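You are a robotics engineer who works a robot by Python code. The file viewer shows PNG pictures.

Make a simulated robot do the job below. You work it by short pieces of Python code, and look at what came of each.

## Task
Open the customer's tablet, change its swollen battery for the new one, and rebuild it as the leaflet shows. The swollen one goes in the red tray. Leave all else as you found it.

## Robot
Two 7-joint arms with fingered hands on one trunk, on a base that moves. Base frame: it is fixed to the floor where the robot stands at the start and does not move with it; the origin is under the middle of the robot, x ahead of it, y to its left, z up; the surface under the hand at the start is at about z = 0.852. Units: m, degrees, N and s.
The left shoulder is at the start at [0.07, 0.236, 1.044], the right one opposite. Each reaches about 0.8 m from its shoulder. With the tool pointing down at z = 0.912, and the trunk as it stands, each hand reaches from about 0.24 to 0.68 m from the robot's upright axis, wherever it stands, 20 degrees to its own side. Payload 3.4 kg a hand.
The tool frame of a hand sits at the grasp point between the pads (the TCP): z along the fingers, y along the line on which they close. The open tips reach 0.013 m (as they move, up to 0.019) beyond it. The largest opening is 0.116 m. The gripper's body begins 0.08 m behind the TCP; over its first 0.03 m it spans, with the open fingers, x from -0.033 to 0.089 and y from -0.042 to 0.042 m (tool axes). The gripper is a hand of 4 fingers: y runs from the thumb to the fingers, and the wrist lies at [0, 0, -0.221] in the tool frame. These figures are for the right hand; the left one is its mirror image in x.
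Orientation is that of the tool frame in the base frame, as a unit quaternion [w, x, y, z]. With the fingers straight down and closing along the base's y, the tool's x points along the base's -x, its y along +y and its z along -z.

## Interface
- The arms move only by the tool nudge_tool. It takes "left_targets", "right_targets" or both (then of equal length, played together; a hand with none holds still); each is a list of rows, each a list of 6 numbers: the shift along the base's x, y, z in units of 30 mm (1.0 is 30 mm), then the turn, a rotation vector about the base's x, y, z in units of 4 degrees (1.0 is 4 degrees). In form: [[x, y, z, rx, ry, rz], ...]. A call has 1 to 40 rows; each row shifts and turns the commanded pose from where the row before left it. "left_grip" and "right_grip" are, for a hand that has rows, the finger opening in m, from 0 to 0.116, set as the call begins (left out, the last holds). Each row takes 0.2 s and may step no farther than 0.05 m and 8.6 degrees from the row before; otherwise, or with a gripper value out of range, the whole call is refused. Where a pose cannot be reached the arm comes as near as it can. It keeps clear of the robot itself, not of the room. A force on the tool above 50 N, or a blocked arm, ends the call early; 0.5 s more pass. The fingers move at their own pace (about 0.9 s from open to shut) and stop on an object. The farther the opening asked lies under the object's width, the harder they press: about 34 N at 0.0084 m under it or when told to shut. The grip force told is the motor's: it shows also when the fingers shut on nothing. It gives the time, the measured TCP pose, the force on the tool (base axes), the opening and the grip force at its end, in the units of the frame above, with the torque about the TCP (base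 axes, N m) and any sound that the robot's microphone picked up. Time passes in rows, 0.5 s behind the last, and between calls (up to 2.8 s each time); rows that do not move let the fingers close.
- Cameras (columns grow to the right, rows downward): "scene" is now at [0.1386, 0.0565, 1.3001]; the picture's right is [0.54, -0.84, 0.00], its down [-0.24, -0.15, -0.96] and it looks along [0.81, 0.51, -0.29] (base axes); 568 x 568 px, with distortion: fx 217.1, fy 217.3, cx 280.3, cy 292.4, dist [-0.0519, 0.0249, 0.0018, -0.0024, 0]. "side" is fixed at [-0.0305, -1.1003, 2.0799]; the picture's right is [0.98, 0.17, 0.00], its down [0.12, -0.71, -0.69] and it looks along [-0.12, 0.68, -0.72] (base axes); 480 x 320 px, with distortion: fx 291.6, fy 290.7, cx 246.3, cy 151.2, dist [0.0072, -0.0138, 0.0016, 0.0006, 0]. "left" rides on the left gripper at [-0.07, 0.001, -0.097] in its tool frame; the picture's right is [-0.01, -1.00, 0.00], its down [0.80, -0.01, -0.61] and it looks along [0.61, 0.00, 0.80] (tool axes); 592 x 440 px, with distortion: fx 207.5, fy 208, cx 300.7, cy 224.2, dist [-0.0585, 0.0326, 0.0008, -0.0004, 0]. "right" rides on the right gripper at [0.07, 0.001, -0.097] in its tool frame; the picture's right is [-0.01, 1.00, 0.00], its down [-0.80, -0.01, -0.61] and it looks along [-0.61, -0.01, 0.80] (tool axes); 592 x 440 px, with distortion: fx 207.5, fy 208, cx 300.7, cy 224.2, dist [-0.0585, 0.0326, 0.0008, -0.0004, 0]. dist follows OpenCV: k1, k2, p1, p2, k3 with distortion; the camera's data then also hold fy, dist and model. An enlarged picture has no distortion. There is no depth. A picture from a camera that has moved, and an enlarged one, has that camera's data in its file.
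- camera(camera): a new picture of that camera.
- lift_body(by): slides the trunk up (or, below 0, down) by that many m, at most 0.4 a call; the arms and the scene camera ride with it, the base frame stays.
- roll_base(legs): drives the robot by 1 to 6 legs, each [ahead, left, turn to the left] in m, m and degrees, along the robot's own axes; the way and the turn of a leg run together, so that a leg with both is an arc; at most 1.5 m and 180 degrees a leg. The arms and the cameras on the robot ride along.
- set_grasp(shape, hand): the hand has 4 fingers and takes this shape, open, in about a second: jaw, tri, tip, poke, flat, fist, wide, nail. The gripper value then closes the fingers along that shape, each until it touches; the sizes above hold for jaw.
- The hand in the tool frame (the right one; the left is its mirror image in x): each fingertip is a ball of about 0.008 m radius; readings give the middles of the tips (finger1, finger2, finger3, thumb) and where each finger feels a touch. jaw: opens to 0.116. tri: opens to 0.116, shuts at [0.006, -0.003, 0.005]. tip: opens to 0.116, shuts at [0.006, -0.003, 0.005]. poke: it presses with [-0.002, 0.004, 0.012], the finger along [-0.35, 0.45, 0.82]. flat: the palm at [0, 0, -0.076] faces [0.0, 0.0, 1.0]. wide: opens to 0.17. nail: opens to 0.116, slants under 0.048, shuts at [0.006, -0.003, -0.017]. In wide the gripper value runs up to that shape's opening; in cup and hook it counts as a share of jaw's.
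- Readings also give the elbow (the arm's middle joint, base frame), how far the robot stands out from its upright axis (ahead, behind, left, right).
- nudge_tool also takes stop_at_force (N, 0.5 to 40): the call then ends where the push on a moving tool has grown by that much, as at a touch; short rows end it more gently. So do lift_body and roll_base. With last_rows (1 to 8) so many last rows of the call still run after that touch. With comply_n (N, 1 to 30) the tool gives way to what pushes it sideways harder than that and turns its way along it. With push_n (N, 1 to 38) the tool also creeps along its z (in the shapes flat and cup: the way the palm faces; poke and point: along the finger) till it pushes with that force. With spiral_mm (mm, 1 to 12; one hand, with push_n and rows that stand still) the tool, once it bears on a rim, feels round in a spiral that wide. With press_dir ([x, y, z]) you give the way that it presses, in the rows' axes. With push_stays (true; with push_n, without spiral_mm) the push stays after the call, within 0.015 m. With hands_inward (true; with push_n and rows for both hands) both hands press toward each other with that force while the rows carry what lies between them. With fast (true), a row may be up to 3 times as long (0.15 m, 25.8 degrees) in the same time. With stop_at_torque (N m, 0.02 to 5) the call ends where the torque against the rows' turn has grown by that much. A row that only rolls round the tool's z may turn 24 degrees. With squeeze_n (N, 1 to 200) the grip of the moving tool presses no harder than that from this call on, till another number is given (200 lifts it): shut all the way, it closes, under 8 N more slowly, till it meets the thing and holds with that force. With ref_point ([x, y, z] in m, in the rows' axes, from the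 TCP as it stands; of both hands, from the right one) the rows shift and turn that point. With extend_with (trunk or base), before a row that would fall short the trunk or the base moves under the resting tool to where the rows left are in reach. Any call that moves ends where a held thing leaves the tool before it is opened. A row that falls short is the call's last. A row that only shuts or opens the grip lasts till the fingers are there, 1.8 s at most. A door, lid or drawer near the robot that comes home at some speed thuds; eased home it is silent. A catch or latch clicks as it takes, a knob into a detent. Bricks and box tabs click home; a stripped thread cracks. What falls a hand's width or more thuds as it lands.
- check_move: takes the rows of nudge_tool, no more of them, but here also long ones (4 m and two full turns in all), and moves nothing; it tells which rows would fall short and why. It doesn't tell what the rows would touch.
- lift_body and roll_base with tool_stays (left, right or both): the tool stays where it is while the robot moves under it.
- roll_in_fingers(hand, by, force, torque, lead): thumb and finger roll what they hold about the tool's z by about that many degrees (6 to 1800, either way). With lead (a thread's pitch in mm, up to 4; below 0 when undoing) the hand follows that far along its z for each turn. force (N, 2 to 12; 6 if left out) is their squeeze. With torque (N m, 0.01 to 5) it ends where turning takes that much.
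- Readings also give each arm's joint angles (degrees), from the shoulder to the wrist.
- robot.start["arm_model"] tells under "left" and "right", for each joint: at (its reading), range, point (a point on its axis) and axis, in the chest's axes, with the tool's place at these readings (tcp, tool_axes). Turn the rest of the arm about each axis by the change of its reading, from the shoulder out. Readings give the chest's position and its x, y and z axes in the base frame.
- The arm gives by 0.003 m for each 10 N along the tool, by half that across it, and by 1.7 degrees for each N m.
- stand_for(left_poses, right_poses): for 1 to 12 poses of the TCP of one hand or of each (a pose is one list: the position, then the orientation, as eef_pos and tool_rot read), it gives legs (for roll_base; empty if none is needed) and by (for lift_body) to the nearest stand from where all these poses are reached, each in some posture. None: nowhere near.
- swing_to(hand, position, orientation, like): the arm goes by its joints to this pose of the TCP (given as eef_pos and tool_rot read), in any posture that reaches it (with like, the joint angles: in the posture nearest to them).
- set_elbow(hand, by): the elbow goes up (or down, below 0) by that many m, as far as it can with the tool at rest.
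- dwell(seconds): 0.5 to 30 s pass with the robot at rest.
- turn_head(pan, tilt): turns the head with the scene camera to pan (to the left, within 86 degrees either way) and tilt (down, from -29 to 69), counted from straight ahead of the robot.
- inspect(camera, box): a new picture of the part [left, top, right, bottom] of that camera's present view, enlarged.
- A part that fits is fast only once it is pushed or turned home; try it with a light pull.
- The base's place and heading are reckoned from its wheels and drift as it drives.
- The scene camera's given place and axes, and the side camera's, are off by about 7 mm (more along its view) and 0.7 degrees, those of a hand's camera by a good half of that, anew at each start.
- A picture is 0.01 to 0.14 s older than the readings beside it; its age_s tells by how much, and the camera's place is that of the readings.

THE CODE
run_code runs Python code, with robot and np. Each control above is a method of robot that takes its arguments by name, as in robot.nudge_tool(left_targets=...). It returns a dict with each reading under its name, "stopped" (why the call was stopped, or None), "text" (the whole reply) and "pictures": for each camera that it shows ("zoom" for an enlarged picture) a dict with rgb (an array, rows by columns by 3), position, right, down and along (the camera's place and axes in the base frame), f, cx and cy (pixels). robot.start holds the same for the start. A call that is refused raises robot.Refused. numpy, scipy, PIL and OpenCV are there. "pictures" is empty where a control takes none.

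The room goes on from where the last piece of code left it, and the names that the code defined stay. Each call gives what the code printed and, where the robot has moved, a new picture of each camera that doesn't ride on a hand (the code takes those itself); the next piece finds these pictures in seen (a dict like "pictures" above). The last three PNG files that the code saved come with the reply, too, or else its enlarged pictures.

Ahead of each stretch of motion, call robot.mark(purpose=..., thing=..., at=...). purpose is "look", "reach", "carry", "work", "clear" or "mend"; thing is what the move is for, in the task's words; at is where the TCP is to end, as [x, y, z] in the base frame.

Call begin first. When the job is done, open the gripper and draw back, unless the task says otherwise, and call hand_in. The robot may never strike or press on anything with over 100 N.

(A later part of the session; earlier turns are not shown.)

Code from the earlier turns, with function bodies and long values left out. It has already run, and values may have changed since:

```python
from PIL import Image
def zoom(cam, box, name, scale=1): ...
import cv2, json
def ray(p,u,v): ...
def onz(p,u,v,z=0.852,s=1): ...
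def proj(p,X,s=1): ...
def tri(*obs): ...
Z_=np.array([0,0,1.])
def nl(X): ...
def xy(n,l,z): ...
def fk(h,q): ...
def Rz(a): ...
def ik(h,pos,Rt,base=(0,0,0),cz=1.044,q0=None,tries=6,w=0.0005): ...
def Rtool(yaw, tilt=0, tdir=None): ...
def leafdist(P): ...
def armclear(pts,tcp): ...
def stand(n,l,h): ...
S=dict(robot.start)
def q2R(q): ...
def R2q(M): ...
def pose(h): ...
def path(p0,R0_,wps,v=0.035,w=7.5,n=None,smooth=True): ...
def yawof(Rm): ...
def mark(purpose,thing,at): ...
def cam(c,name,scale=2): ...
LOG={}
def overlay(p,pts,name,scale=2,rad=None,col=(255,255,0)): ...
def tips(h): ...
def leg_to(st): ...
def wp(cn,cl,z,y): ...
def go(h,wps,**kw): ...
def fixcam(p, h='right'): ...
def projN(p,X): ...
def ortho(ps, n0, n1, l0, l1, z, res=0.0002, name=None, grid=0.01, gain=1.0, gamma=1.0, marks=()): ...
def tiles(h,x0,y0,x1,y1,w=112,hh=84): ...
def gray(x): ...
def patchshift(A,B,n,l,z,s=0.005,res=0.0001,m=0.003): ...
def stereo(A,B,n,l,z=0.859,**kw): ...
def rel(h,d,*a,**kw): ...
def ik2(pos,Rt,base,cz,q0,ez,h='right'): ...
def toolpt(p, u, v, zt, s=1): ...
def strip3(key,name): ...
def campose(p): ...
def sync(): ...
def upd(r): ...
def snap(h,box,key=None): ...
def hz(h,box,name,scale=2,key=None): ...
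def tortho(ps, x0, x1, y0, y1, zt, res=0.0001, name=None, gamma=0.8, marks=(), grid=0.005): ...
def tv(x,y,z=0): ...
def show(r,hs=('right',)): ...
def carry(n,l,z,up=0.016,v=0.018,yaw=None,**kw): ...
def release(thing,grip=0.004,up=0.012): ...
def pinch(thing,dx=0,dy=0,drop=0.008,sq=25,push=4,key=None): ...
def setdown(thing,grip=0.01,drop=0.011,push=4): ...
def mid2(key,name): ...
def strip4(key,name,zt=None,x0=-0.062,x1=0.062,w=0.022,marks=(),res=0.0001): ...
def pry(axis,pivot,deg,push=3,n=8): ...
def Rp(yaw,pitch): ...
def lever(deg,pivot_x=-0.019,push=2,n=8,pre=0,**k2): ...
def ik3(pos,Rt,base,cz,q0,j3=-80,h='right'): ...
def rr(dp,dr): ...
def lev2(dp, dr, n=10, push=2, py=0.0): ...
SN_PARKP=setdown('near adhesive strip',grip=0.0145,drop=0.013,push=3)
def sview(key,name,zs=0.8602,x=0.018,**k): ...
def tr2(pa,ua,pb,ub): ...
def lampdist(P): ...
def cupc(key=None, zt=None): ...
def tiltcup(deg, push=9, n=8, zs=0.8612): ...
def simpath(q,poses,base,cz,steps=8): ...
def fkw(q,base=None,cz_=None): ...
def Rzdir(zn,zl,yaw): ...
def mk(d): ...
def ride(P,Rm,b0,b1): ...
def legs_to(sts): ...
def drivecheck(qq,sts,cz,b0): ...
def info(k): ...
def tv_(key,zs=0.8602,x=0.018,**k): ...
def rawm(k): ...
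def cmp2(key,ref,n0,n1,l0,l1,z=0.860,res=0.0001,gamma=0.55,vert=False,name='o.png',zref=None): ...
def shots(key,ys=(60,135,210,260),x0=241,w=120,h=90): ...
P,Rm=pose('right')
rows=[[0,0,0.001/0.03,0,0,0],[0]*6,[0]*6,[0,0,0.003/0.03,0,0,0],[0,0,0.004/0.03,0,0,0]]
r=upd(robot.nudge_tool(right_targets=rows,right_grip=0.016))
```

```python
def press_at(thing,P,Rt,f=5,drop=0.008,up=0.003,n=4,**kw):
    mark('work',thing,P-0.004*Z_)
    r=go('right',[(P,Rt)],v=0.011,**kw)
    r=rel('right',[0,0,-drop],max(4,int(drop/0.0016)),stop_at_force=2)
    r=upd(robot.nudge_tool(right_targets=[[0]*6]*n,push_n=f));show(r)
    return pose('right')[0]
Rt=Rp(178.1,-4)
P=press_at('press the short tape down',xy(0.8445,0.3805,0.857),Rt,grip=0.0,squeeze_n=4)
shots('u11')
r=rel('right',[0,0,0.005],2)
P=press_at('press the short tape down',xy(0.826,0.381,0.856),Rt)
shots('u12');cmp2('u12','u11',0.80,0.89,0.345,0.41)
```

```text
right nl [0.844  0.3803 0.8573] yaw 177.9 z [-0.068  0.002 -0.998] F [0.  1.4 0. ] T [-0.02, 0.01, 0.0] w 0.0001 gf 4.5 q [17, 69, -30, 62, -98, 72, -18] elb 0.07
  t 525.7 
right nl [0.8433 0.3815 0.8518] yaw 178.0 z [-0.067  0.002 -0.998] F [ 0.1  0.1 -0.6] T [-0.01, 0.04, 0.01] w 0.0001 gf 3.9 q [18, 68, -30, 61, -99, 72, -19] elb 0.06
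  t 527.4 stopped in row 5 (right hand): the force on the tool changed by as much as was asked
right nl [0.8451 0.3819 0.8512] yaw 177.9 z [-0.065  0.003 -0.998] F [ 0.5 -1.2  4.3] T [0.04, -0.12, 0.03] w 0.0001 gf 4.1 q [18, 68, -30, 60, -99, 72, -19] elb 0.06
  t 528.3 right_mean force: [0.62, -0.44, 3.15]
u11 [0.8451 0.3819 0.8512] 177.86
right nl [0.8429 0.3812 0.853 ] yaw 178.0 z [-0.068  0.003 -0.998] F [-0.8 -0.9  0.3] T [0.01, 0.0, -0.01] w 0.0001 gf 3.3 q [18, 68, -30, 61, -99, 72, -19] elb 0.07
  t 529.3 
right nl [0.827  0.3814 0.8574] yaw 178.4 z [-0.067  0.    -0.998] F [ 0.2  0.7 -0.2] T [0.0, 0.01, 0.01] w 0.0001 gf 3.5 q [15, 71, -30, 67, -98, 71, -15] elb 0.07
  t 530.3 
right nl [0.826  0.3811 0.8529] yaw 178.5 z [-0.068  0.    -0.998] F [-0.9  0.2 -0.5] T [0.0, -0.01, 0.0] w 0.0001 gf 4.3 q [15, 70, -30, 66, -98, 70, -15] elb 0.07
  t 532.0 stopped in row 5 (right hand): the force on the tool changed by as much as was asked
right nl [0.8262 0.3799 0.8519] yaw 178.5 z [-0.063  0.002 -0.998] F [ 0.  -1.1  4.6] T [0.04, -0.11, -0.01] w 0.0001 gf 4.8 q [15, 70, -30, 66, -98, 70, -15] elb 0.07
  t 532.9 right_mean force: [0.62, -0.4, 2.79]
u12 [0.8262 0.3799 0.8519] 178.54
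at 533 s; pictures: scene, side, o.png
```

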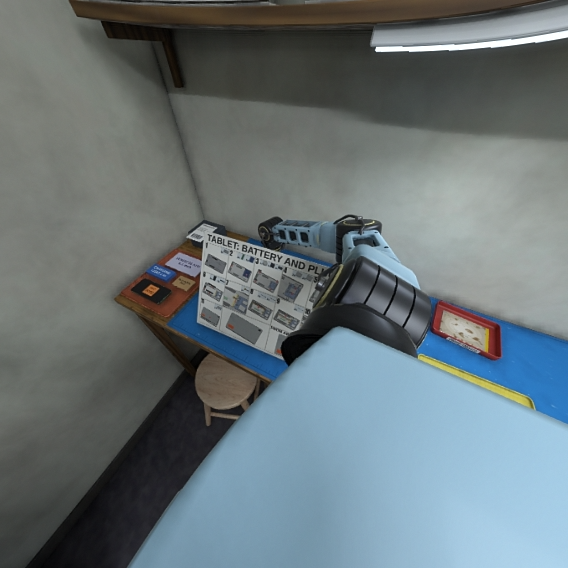

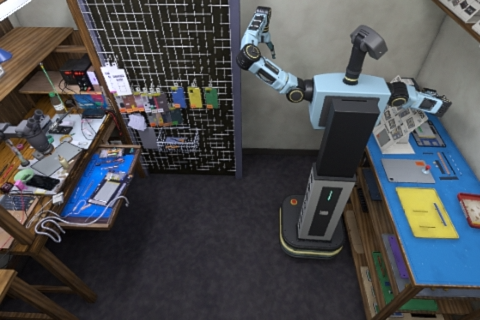

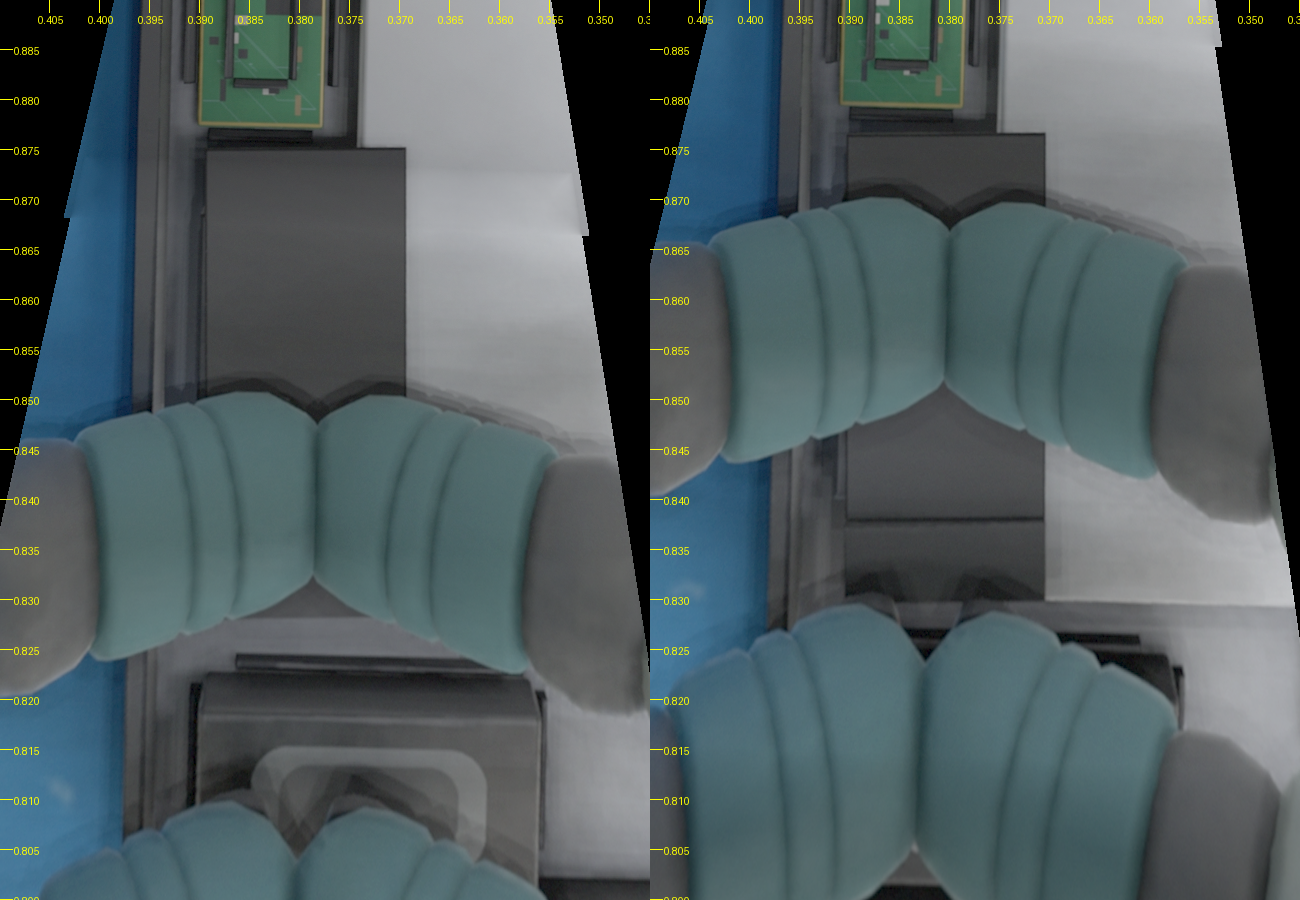

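```python
b=S['robot x, y, heading'];cz=S['chest position'][2];q=S['right_joint angles']
print(nl(SN_PARKP[0]) if isinstance(SN_PARKP,tuple) else nl(SN_PARKP))
Rt=Rp(88.5,-3)
wps=[(xy(0.828,0.372,0.872),Rp(174,-4)),(xy(0.85,0.22,0.885),Rp(130,-3)),(xy(0.8545,0.075,0.87),Rt),(xy(0.8545,0.0645,0.854),Rt)]
qq=simpath(q,wps,b,cz)
print(robot.check_move(right_targets=path(*pose('right'),wps,0.035,7.5,None,True))['text'][:200])
ortho(LOG['n7'],0.82,0.89,-0.01,0.09,0.8525,0.0001,'o.png',gamma=0.55,grid=0.005)
```

```text
[0.8548 0.0634 0.8462]
   [0.828 0.372 0.872] yaw 174 err 0.000 [ 12.  75. -29.  71. -95.  71.  -9.] clr 0.065 lamp 0.275 elbow [0.75 0.1  1.2 ]
   [0.85  0.22  0.885] yaw 130 err 0.000 [  1. 112. -63.  95. -51.  31.  15.] clr 0.096 lamp 0.129 elbow [0.75 0.07 1.35]
   [0.855 0.075 0.87 ] yaw 88 err 0.000 [ 17. 117. -98. 101. -24.  17.  18.] clr 0.124 lamp 0.117 elbow [0.74 0.03 1.37]
   [0.854 0.064 0.854] yaw 88 err 0.000 [  21.  115. -103.   98.  -22.   16.   15.] clr 0.125 lamp 0.120 elbow [0.74 0.02 1.36]
every row is in reach
right fingertips at the last pose, as now bent (base frame): [[0.828, 0.185, 0.868], [0.824, 0.223, 0.87], [0.836, 0.224, 0.87], [0.84, 0.187, 0.868]]
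at 533 s; pictures: scene, side, o.png
```

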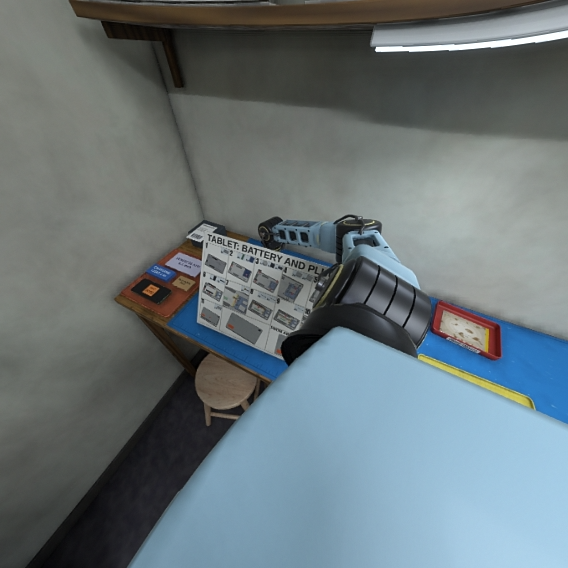

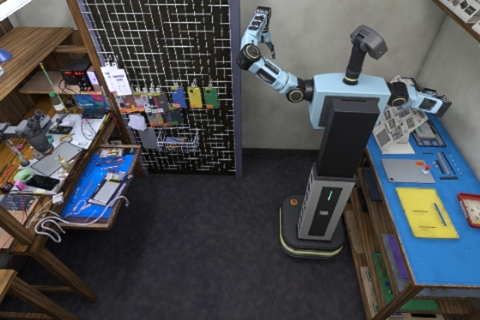

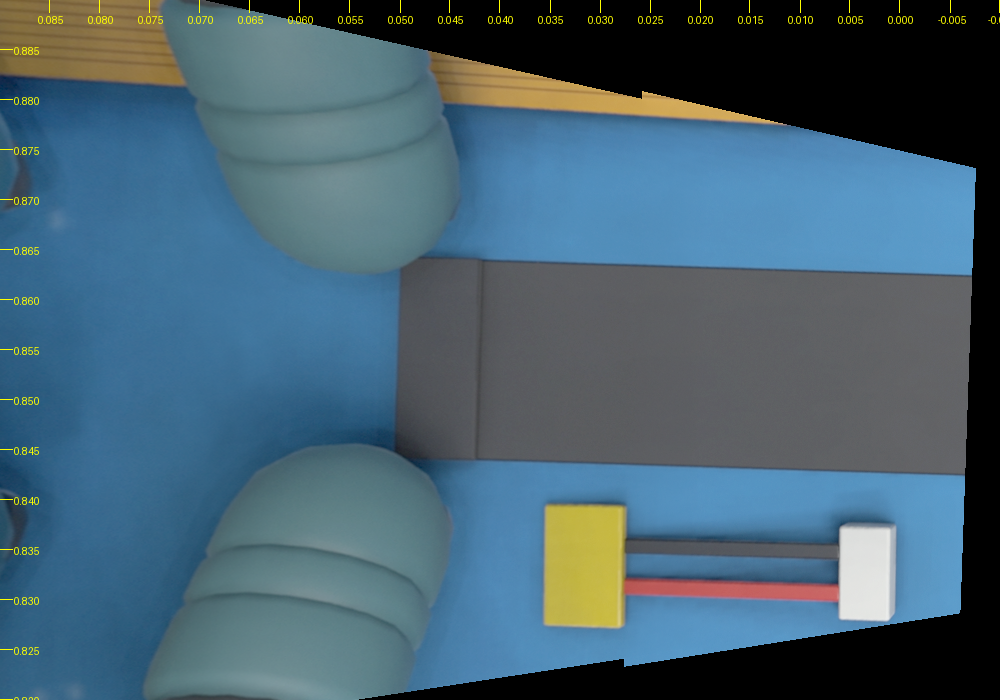

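```python
mark('reach','near long tape',xy(0.8545,0.065,0.845))
wps[-1]=(xy(0.8545,0.065,0.852),Rt)
r=go('right',wps,v=0.03,grip=0.0145,hold=1)
sview('v1','o.png',zs=0.8525,x0=-0.01,x1=0.07,w=0.03,marks=[(0.019,0.0004)])
```

```text
right nl [0.8539 0.065  0.85  ] yaw 88.2 z [ 0.003  0.061 -0.998] F [ 0.5 -0.5  0. ] T [-0.01, 0.0, 0.02] w 0.0149 gf 0.0 q [18, 113, -102, 96, -13, 16, 7] elb 0.24
  t 536.4
at 536 s; pictures: scene, side, o.png
```

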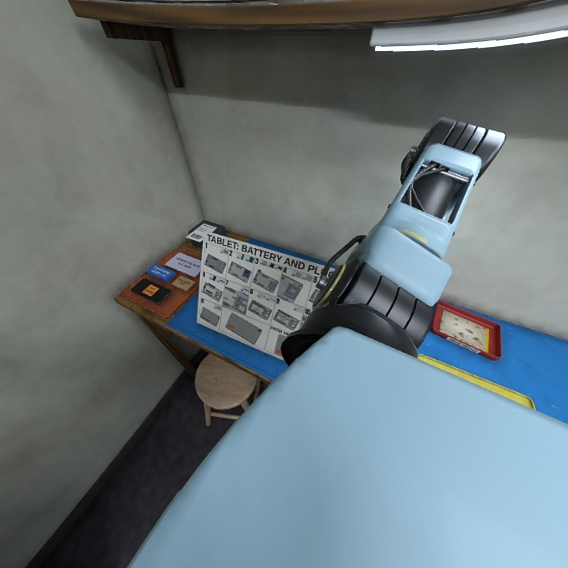

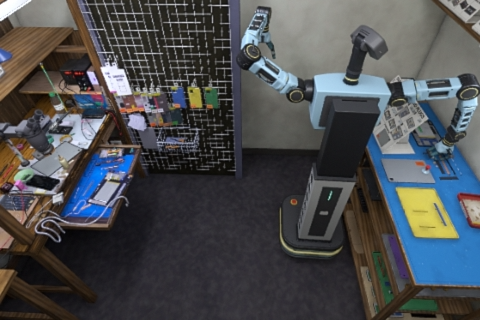

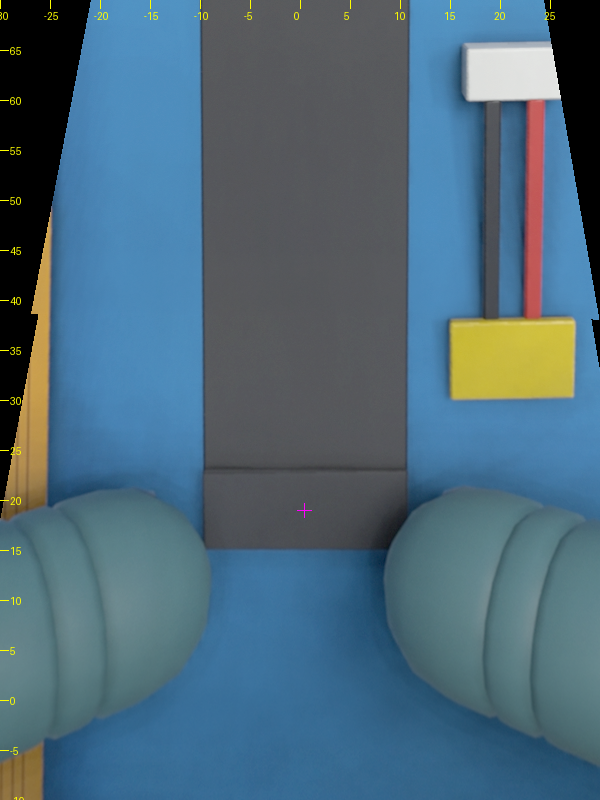

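```python
pinch('near long tape',dx=0.0,dy=0.0003,drop=0.008,sq=7,push=4)
r=upd(robot.nudge_tool(right_targets=[[0]*6]*4,right_grip=0.0,squeeze_n=11,push_n=4));show(r);print(S['right_fingertips'])
mark('carry','near long tape',xy(0.821,0.37,0.851))
r=rel('right',[0,0,0.012],6);print(S['right_fingertips'])
p=hz('right',[200,0,400,260],'o.png',2)
```

```text
right nl [0.8562 0.066  0.8455] yaw 88.3 z [ 0.004  0.058 -0.998] F [0.2 0.5 1.7] T [0.01, 0.01, 0.05] w 0.0143 gf 0.1 q [18, 112, -102, 96, -13, 15, 7] elb 0.24
  t 538.0 right_touch: [-, -, -, [0.0231, -0.0126, -0.0075]] | stopped in row 5 (right hand): the force on the tool changed by as much as was asked
right nl [0.8564 0.0659 0.8455] yaw 88.3 z [ 0.006  0.058 -0.998] F [ 1.4 -0.2  2.4] T [-0.09, 0.02, 0.07] w 0.0142 gf 0.2 q [18, 112, -102, 96, -13, 15, 7] elb 0.24
  t 538.7 right_mean force: [0.35, -0.26, 2.85] | right_touch: [[0.0227, 0.0127, -0.0085], -, -, [0.0229, -0.0133, -0.0078]]
right nl [0.8562 0.066  0.8451] yaw 88.3 z [ 0.005  0.057 -0.998] F [ 1.3 -0.   2. ] T [-0.04, 0.0, 0.06] w 0.0067 gf 6.8 q [18, 112, -102, 96, -13, 15, 7] elb 0.24
  t 539.8 right_mean force: [0.6, 0.24, 3.64] | right_touch: [[0.0216, 0.0101, -0.0096], -, -, [0.0214, -0.0105, -0.0094]]
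[[0.0187, 0.0129, -0.0177], [-0.0194, 0.0064, -0.0185], [-0.0191, -0.0073, -0.0185], [0.0189, -0.0129, -0.018]]
right nl [0.8562 0.0661 0.845 ] yaw 88.3 z [ 0.004  0.057 -0.998] F [-0.2 -1.2  3.1] T [-0.07, -0.02, -0.01] w 0.0066 gf 11.0 q [18, 112, -102, 96, -13, 15, 7] elb 0.24
  t 540.8 right_mean force: [0.53, -0.64, 3.09] | right_touch: [[0.0209, 0.0094, -0.0084], -, -, [0.022, -0.0099, -0.0087]]
[[0.0187, 0.0129, -0.0177], [-0.0195, 0.0056, -0.0193], [-0.0189, -0.0059, -0.0187], [0.0189, -0.0129, -0.018]]
right nl [0.855  0.0635 0.8543] yaw 88.3 z [ 0.003  0.062 -0.998] F [ 0.2 -3.9 -2.8] T [0.1, 0.02, -0.02] w 0.0055 gf 11.1 q [18, 114, -102, 97, -13, 16, 7] elb 0.25
  t 542.6 right_touch: [[0.0204, 0.01, -0.0106], -, -, [0.0193, -0.0106, -0.0086]]
[[0.0193, 0.0113, -0.0177], [-0.0195, 0.0056, -0.0193], [-0.0189, -0.0059, -0.0187], [0.0187, -0.0128, -0.0177]]
at 543 s; pictures: scene, side, o.png
```

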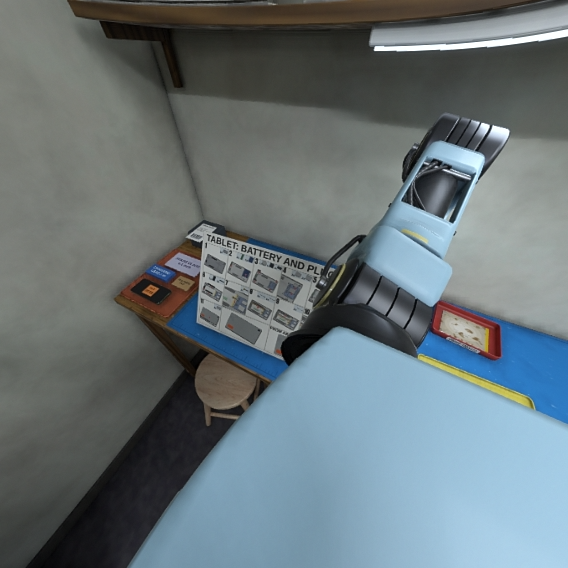

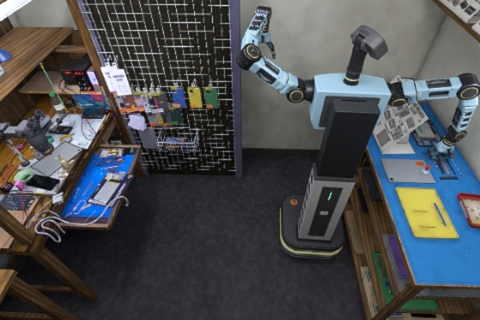

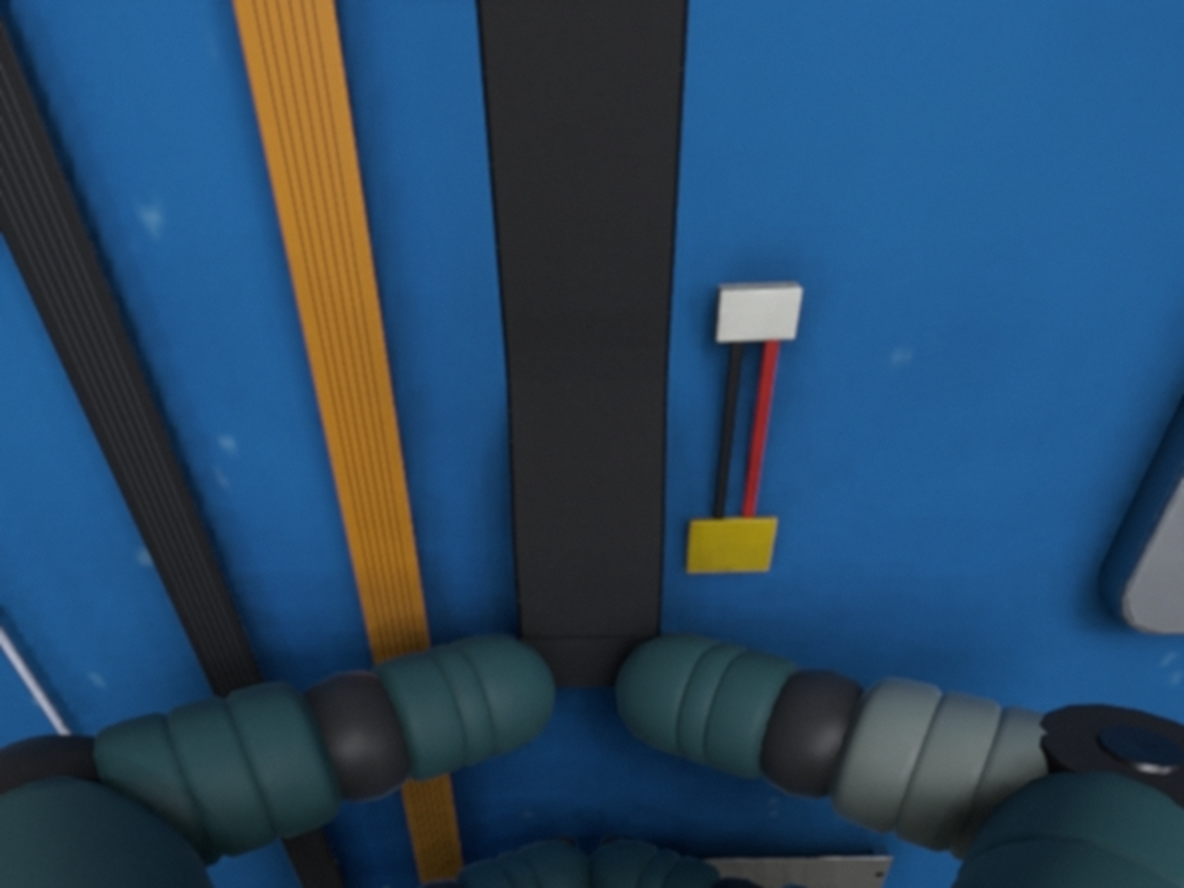

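```python
P,Rm=pose('right');Rt=Rp(88.3,-3);ex=tv(1,0);ex/=np.linalg.norm(ex);P0=xy(0.8555,0.066,0.845)
wps=[(P0+ex*0.012+0.018*Z_,Rt),(P0+ex*0.035+0.05*Z_,Rt)]
r=go('right',wps,v=0.005,hold=3)
p=hz('right',[200,0,400,260],'o.png',1.5)
```

```text
right nl [0.8536 0.033  0.8966] yaw 88.4 z [-0.002  0.048 -0.999] F [-0.1 -0.3 -0.5] T [-0.01, -0.01, -0.05] w 0.0054 gf 11.1 q [20, 123, -105, 101, -13, 20, 3] elb 0.28
  t 545.8 right_mean force: [-0.02, 0.32, -0.02] | right_touch: [[0.0186, 0.0107, -0.0088], -, -, [0.022, -0.0096, -0.0088]]
at 546 s; pictures: scene, side, o.png
```

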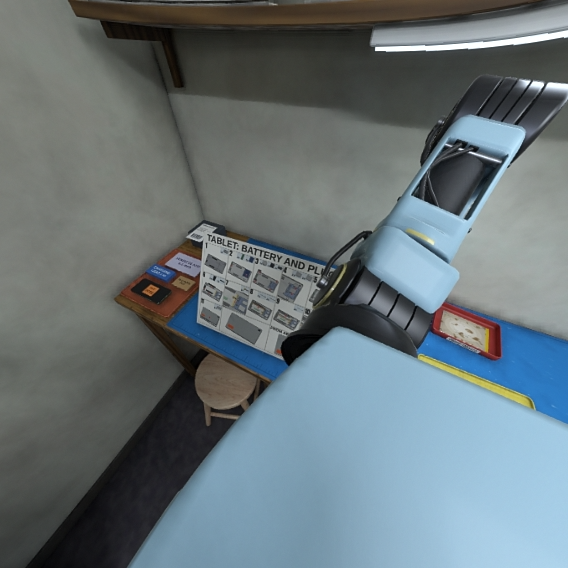

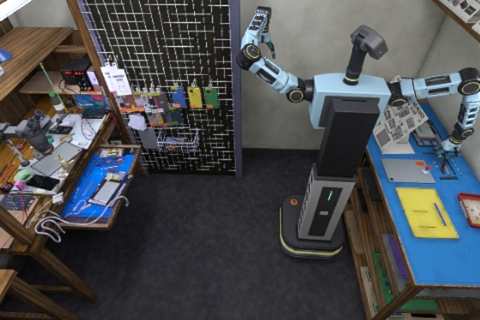

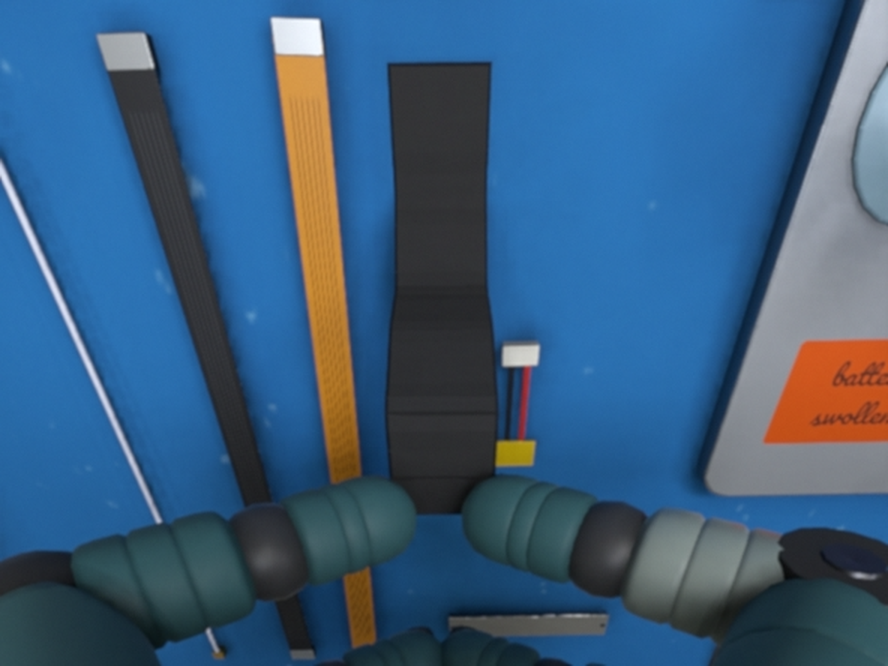

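```python
wps=[(P0+ex*0.058+0.088*Z_,Rt),(P0+ex*0.055+0.112*Z_,Rt)]
r=go('right',wps,v=0.008,hold=1)
p=hz('right',[200,0,400,260],'o.png',1.5,key='v2')
b=S['robot x, y, heading'];cz=S['chest position'][2];q=S['right_joint angles']
wps=[(xy(0.85,0.12,0.958),Rt),(xy(0.8205,0.31,0.955),Rp(88.3,-3))]
qq=simpath(q,wps+[(xy(0.822,0.372,0.851),Rp(88.3,-3))],b,cz)
```

```text
right nl [0.8557 0.011  0.9572] yaw 88.2 z [ 0.007  0.052 -0.999] F [-0.5  0.7  0.2] T [-0.02, 0.01, 0.03] w 0.0054 gf 11.0 q [20, 134, -105, 106, -13, 26, 0] elb 0.33
  t 548.9 right_touch: [[0.0186, 0.0099, -0.0088], -, -, [0.0215, -0.0093, -0.009]]
   [0.85  0.12  0.958] yaw 88 err 0.000 [  2. 133. -81. 110. -13.  24.  18.] clr 0.139 lamp 0.104 elbow [0.7  0.06 1.44]
   [0.821 0.31  0.955] yaw 88 err 0.000 [-31. 136. -39.  99. -11.  28.  44.] clr 0.109 lamp 0.104 elbow [0.69 0.18 1.42]
   [0.822 0.372 0.851] yaw 88 err 0.001 [-65. 126.  -7.  76. -24.  29.  57.] clr 0.083 lamp 0.124 elbow [0.71 0.22 1.32]
at 549 s; pictures: scene, side, o.png
```

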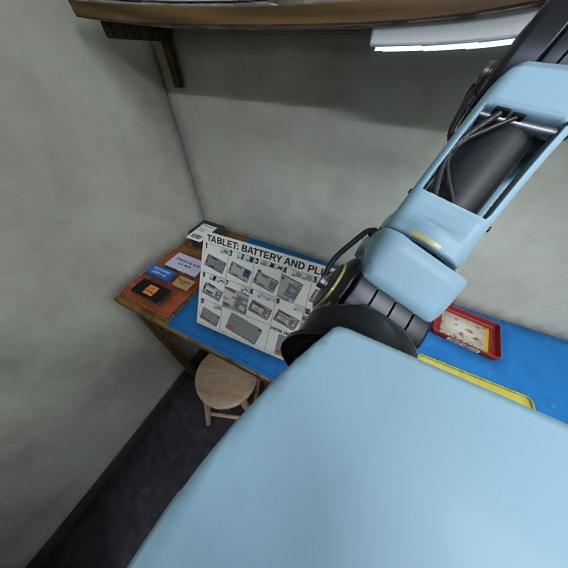

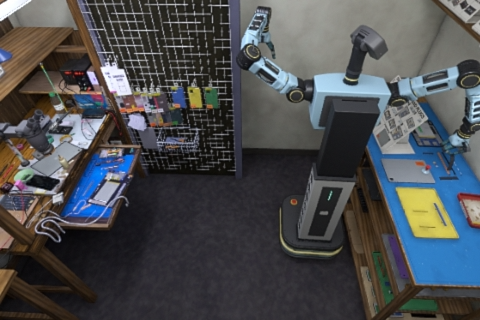

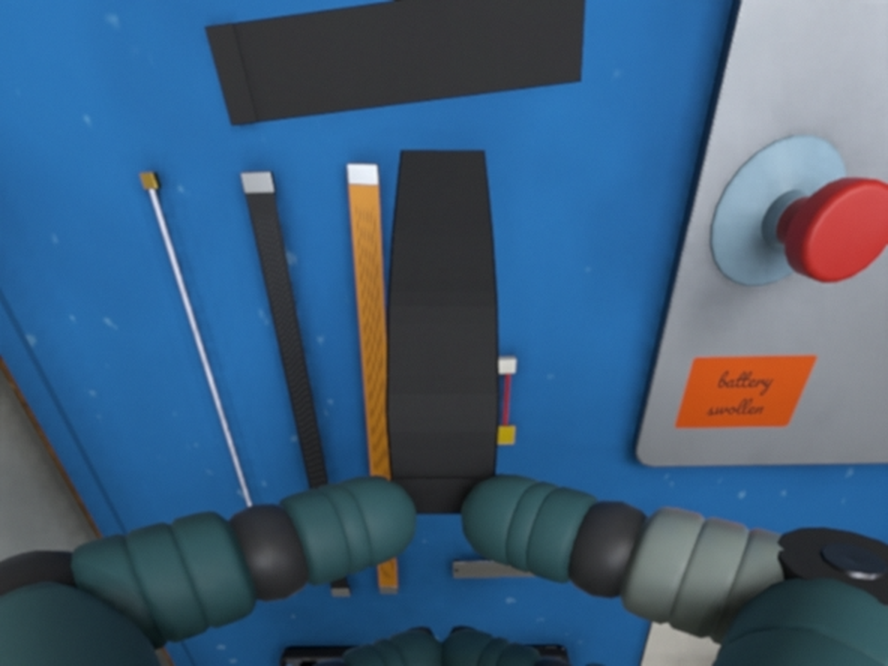

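```python
def endpos(p,a,c,s=1,w=0.020):
    A=toolpt(p,*a,0.05,s);C=toolpt(p,*c,0.05,s);q_=fixcam(p);P,Rm=p['pose'];o=Rm.T@(np.array(q_['position'])-P)
    k=w/np.linalg.norm(A-C);A=o+(A-o)*k;C=o+(C-o)*k;M=(A+C)/2
    return M,nl(P+Rm@M),np.degrees(np.arctan2((C-A)[0],(C-A)[1]))
print(endpos(LOG['v2'],(401,150),(485,151),1.5))
M,_,_=endpos(LOG['v2'],(401,150),(485,151),1.5)
Rt=Rp(88.4,-3)
T=xy(0.8195,0.260,0.872)-Rt@M;print(nl(T))
qq=simpath(q,[(xy(0.85,0.12,0.956),Rt),(T,Rt)],b,cz)
```

```text
(array([0.0739, 0.0011, 0.0605]), array([ 0.8527, -0.0596,  0.8929]), np.float64(-1.0548682583321303))
[0.8226 0.3305 0.9363]
   [0.85  0.12  0.956] yaw 88 err 0.000 [  2. 133. -81. 110. -14.  24.  18.] clr 0.139 lamp 0.103 elbow [0.71 0.06 1.44]
   [0.823 0.331 0.936] yaw 88 err 0.000 [-38. 134. -33.  94. -12.  28.  46.] clr 0.111 lamp 0.103 elbow [0.7  0.19 1.4 ]
at 549 s; pictures: none, as the robot has not moved
```

```python
r=go('right',[(xy(0.85,0.12,0.956),Rt),(xy(0.826,0.29,0.946),Rt),(T,Rt)],v=0.016,hold=3)
p=hz('right',[226,0,376,200],'o.png',2,key='v3')
LOG['v3t']=tiles('right',215,10,390,260,120,90)
ortho(LOG['v3t'],0.785,0.865,0.22,0.39,0.8596,0.00013,'o1.png',gamma=0.6,grid=0.005)
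```

```text
right nl [0.8226 0.3316 0.934 ] yaw 88.3 z [ 0.004  0.055 -0.998] F [-0.2 -0.2 -0.2] T [0.05, 0.02, 0.0] w 0.005 gf 10.6 q [-37, 133, -33, 94, -12, 27, 45] elb 0.29
  t 554.2 right_mean force: [0.16, 0.24, -0.34] | right_touch: [[0.0184, 0.0085, -0.0102], -, -, [0.0192, -0.0096, -0.0105]]
at 554 s; pictures: scene, side, o.png, o1.png
```

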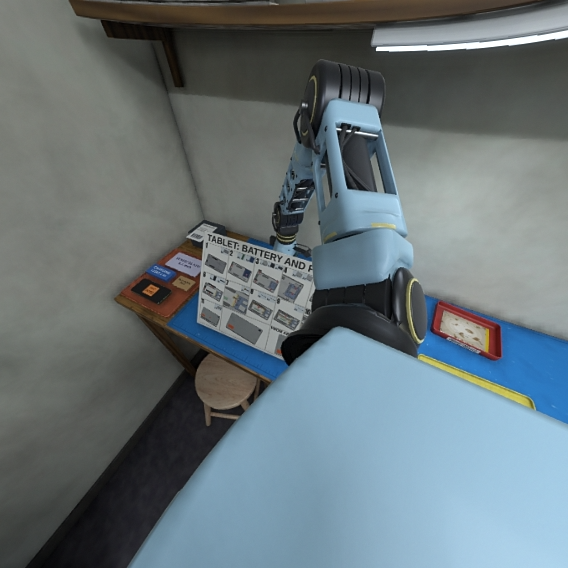

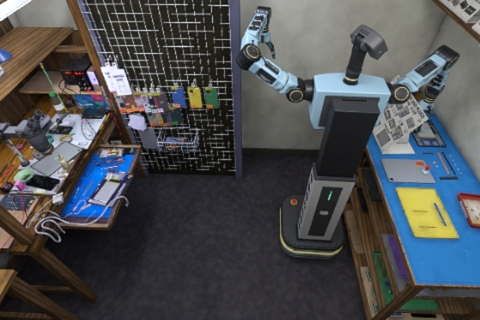

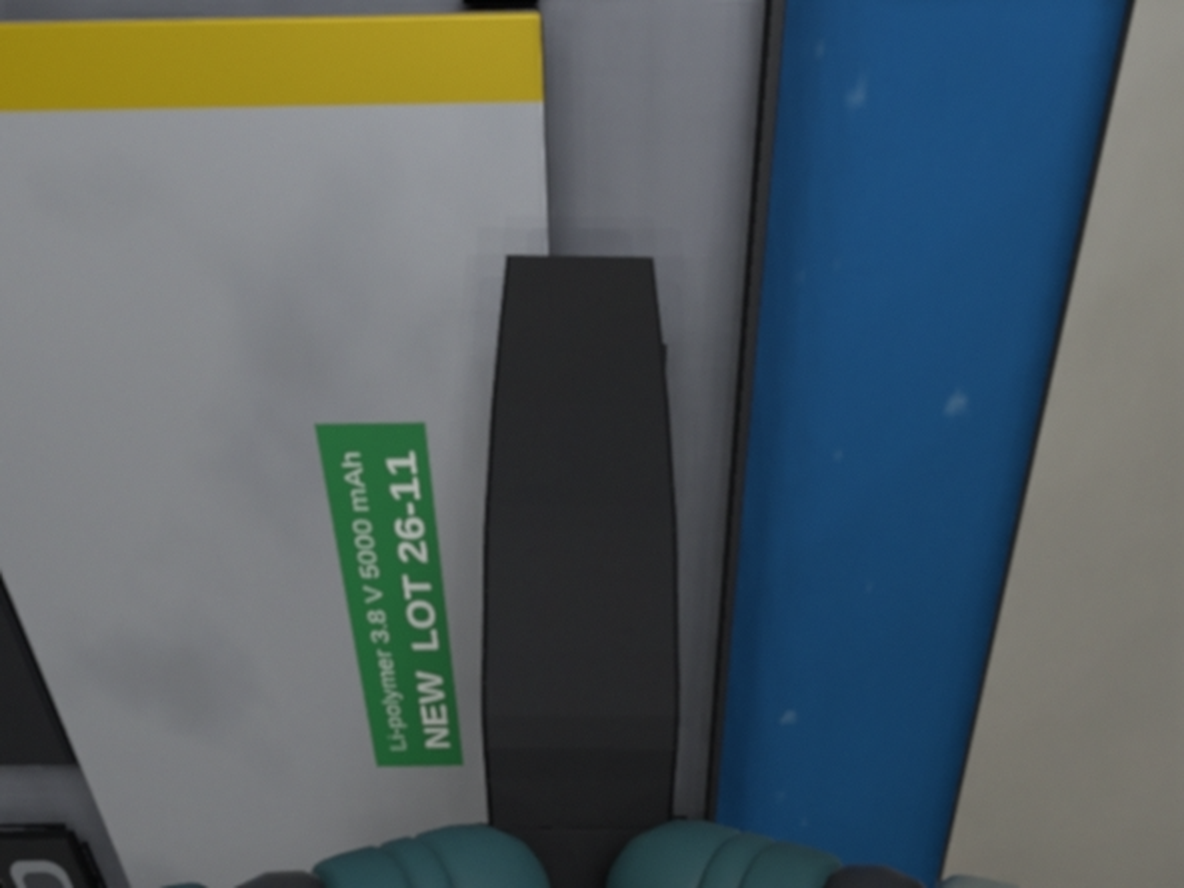

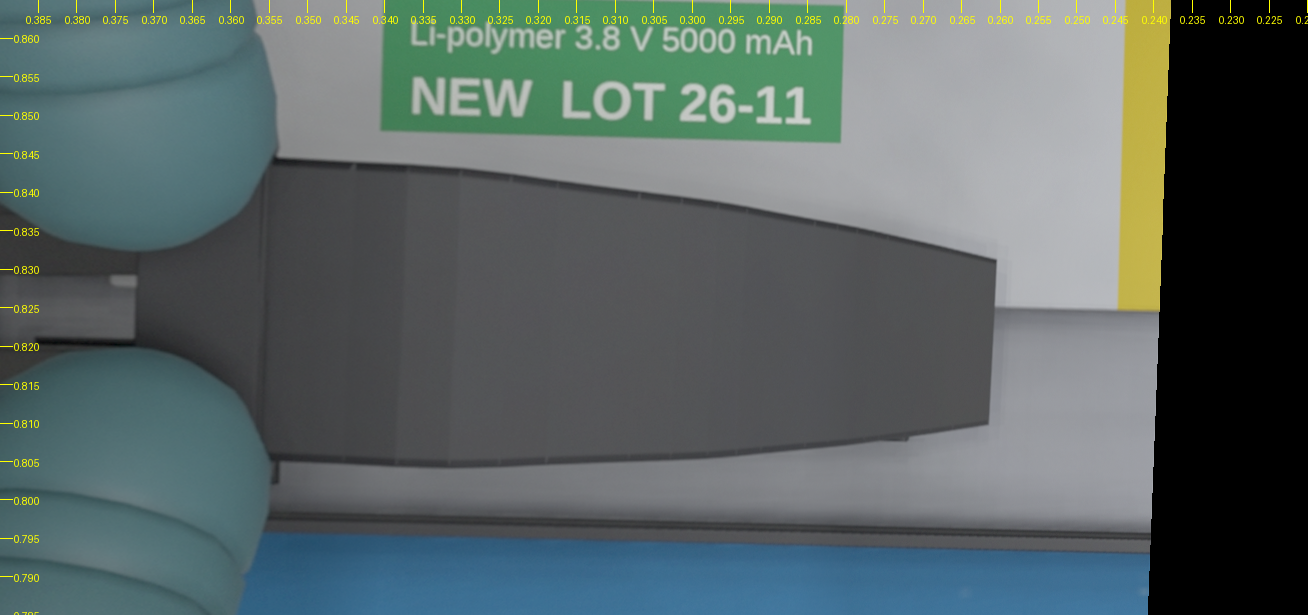

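```python
P,Rm=pose('right');Rt=Rp(88.5,-3);ex=Rtool(88.55)[:,0]
A0=P+xy(-0.0019,-0.0045,-0.0085)
r=go('right',[(P+xy(-0.0019,-0.0045,-0.003),Rt),(A0,Rt),(A0-ex*0.005-0.009*Z_,Rt)],v=0.004,hold=2)
LOG['v4']=tiles('right',215,0,390,260,120,90)
ortho(LOG['v4'],0.785,0.865,0.22,0.39,0.8596,0.00013,'o1.png',gamma=0.6,grid=0.005)
```

```text
right nl [0.8204 0.3316 0.9163] yaw 88.9 z [-0.004  0.051 -0.999] F [ 0.5  0.4 -0.5] T [-0.02, -0.01, -0.04] w 0.005 gf 10.9 q [-41, 131, -30, 92, -12, 27, 45] elb 0.27
  t 556.1 right_mean force: [0.32, 0.56, -0.02] | right_touch: [[0.0193, 0.0093, -0.0102], -, -, [0.0188, -0.0101, -0.0118]]
at 556 s; pictures: scene, side, o1.png
```

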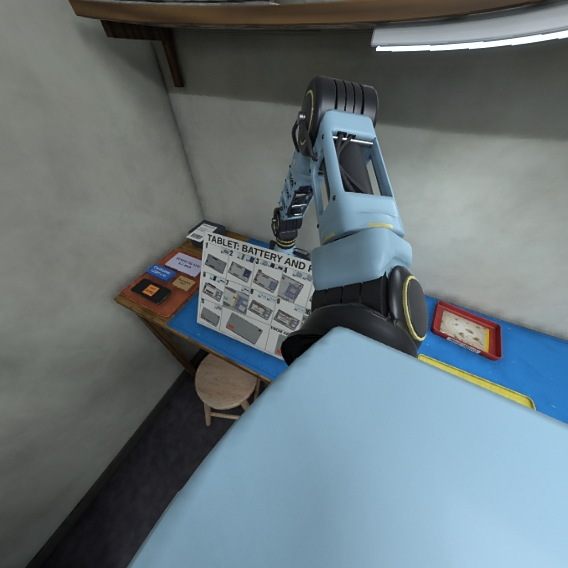

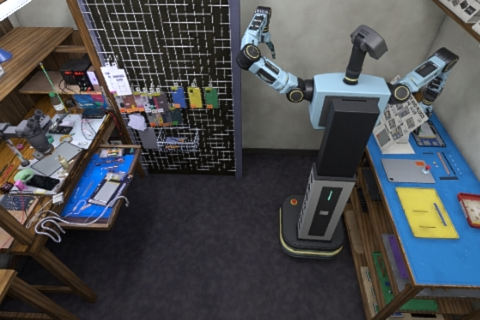

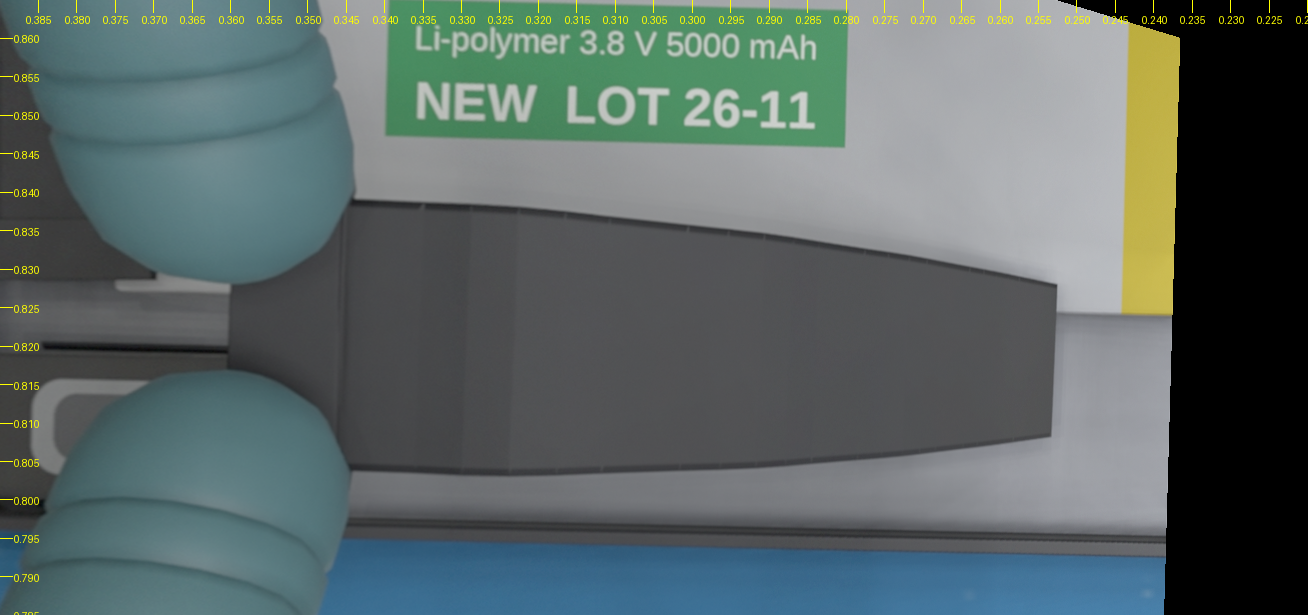

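```python
P,Rm=pose('right');Rt=Rp(88.6,-3)
r=go('right',[(P-ex*0.004-0.001*Z_,Rt),(P-ex*0.012-0.009*Z_,Rt),(P-ex*0.0185-0.0175*Z_,Rt)],v=0.004,hold=2)
LOG['v5']=tiles('right',215,0,390,260,120,90)
ortho(LOG['v5'],0.785,0.865,0.22,0.39,0.8596,0.00013,'o1.png',gamma=0.6,grid=0.005)
```

```text
right nl [0.8203 0.3503 0.8993] yaw 88.3 z [ 0.004  0.052 -0.999] F [0.3 0.6 0.6] T [0.04, 0.01, -0.01] w 0.005 gf 11.4 q [-48, 131, -24, 87, -12, 26, 47] elb 0.25
  t 558.2 right_mean force: [-0.07, 0.07, 0.23] | right_touch: [[0.0193, 0.0091, -0.0102], -, -, [0.0181, -0.0099, -0.0107]]
at 558 s; pictures: scene, side, o1.png
```

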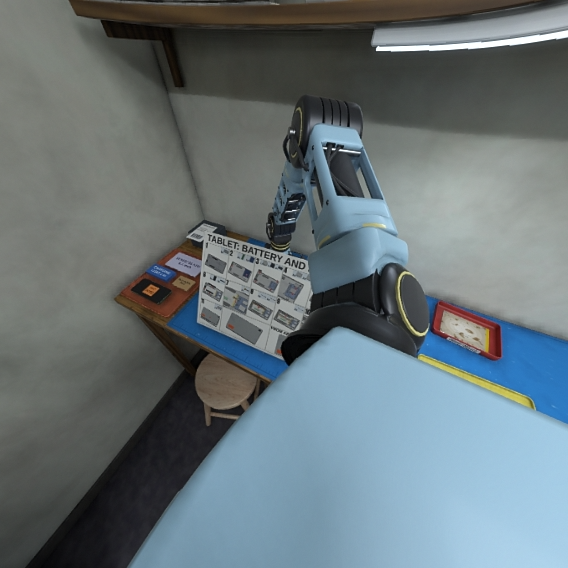

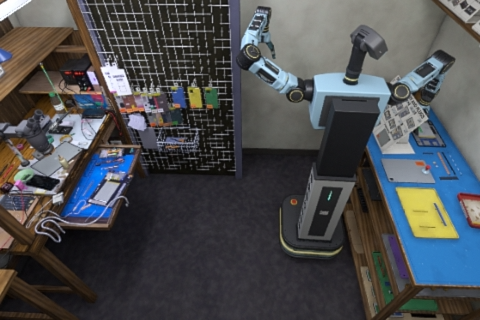

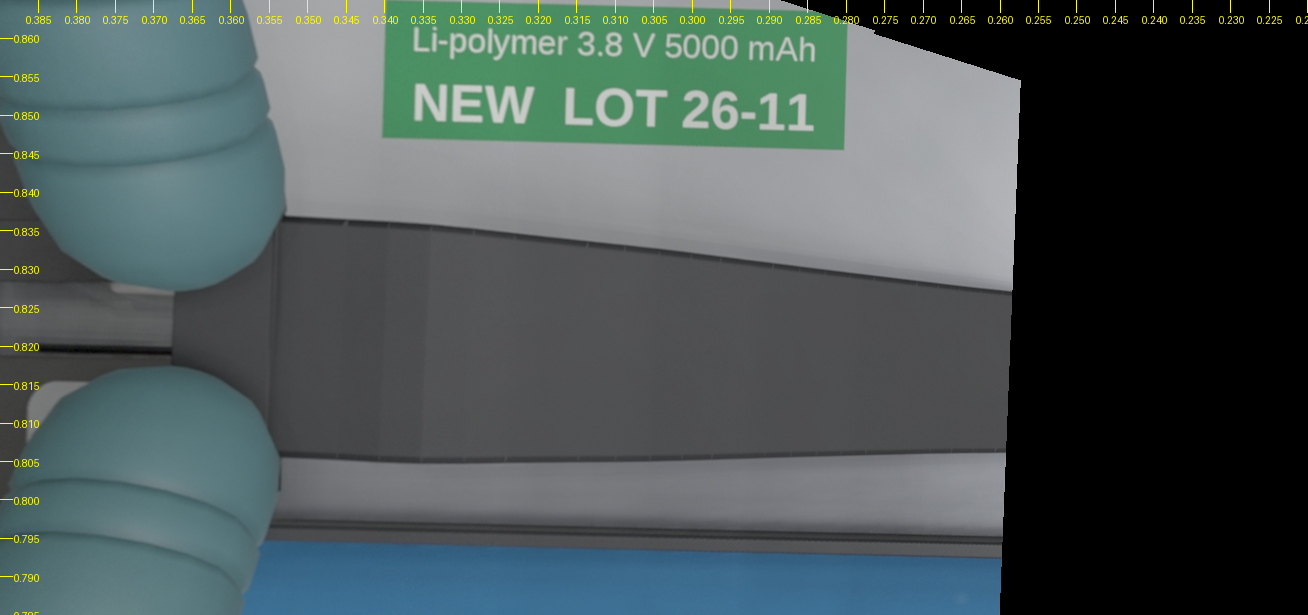

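```python
def tapeprof(key,pts,zs=0.8596):
    # pts: (l, n_inner, n_outer) read on plane zs
    p=fixcam(LOG[key][0]);C=nl(np.array(p['position']));out=[]
    for l,a,c in pts:
        k=0.020/abs(a-c);X=np.array([(a+c)/2,l,zs]);out.append(C+(X-C)*k)
    out=np.array(out);s=np.r_[0,np.cumsum(np.linalg.norm(np.diff(out,axis=0),axis=1))]
    for o,ss in zip(out,s): print(o.round(4),round(ss,4))
    return out,s
def edges(key,n0,n1,ls,zs=0.8596,res=0.00005):
    out=[]
    for l in ls:
        im=ortho(LOG[key],n0,n1,l-0.0002,l+0.0002,zs,res).astype(float).mean((1,2));g=np.gradient(cv2.GaussianBlur(im[:,None],(1,5),0)[:,0]);m=len(g)//2
        i=np.argmin(g[:m]);j=m+np.argmax(g[m:m+int(0.0165/res)]);out.append((l,n1-(i+.5)*res,n1-(j+.5)*res))
    return out
e=edges('v5',0.80,0.842,[0.3525,0.345,0.335,0.325,0.315,0.305,0.295,0.285,0.275,0.266,0.2598]);print(np.round(e,4))
tapeprof('v5',e)
e=edges('v4',0.799,0.841,[0.3435,0.335,0.325,0.315,0.305,0.295,0.285,0.275,0.266,0.2598,0.2537]);print(np.round(e,4))
tapeprof('v4',e);
```

```text
[[0.3525 0.8369 0.8055]
 [0.345  0.8365 0.8051]
 [0.335  0.8359 0.8047]
 [0.325  0.8349 0.8048]
 [0.315  0.8338 0.8049]
 [0.305  0.8327 0.805 ]
 [0.295  0.8315 0.8053]
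 [0.285  0.8302 0.8056]
 [0.275  0.829  0.8059]
 [0.266  0.8279 0.8061]
 [0.2598 0.8273 0.8061]]
[0.8194 0.3249 0.9089] 0.0
[0.8191 0.3202 0.9087] 0.0047
[0.8188 0.3142 0.908 ] 0.0108
[0.8186 0.3088 0.9051] 0.0169
[0.8184 0.3032 0.9014] 0.0237
[0.8181 0.2972 0.8972] 0.031
[0.8179 0.2907 0.8914] 0.0397
[0.8176 0.2835 0.8849] 0.0494
[0.8173 0.2752 0.878 ] 0.0602
[0.8169 0.2669 0.8711] 0.071
[0.8167 0.2607 0.867 ] 0.0785
[[0.3435 0.8391 0.8037]
 [0.335  0.8387 0.8035]
 [0.325  0.8383 0.8118]
 [0.315  0.8374 0.8035]
 [0.305  0.8363 0.8037]
 [0.295  0.8352 0.804 ]
 [0.285  0.8339 0.8046]
 [0.275  0.8323 0.8055]
 [0.266  0.8307 0.8065]
 [0.2598 0.8296 0.8073]
 [0.2537 0.8283 0.8081]]
[0.8199 0.3064 0.9259] 0.0
[0.8197 0.3019 0.9254] 0.0046
[0.8233 0.3087 0.8968] 0.0343
[0.8194 0.2918 0.922 ] 0.0649
[0.8191 0.2869 0.9185] 0.0709
[0.8189 0.2818 0.9143] 0.0775
[0.8188 0.2765 0.9078] 0.0859
[0.8186 0.2707 0.8985] 0.0968
[0.8185 0.2647 0.8861] 0.1107
[0.8184 0.2596 0.8753] 0.1225
[0.8182 0.2537 0.8607] 0.1383
at 558 s; pictures: none, as the robot has not moved
```

```python
Rt=Rp(89.0,-3)
wps=[(xy(0.8202,0.3567,0.8993),Rt),(xy(0.8204,0.3632,0.889),Rt),(xy(0.8205,0.3676,0.880),Rt),(xy(0.8206,0.3712,0.869),Rt)]
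r=go('right',wps,v=0.004,hold=2,stop_at_force=2.2)
LOG['v6']=tiles('right',215,0,390,260,120,90)
ortho(LOG['v6'],0.785,0.865,0.26,0.40,0.8596,0.00012,'o1.png',gamma=0.6,grid=0.005)
```

```text
right nl [0.8207 0.3704 0.8684] yaw 89.1 z [ 0.002  0.051 -0.999] F [-0.5  0.2  0.1] T [0.01, -0.03, 0.01] w 0.0046 gf 10.1 q [-59, 130, -15, 80, -11, 27, 47] elb 0.22
  t 561.2 right_mean force: [-0.57, 0.04, 0.15] | right_touch: [[0.019, 0.0094, -0.0098], -, -, [0.0186, -0.0098, -0.0109]]
at 561 s; pictures: scene, side, o1.png
```

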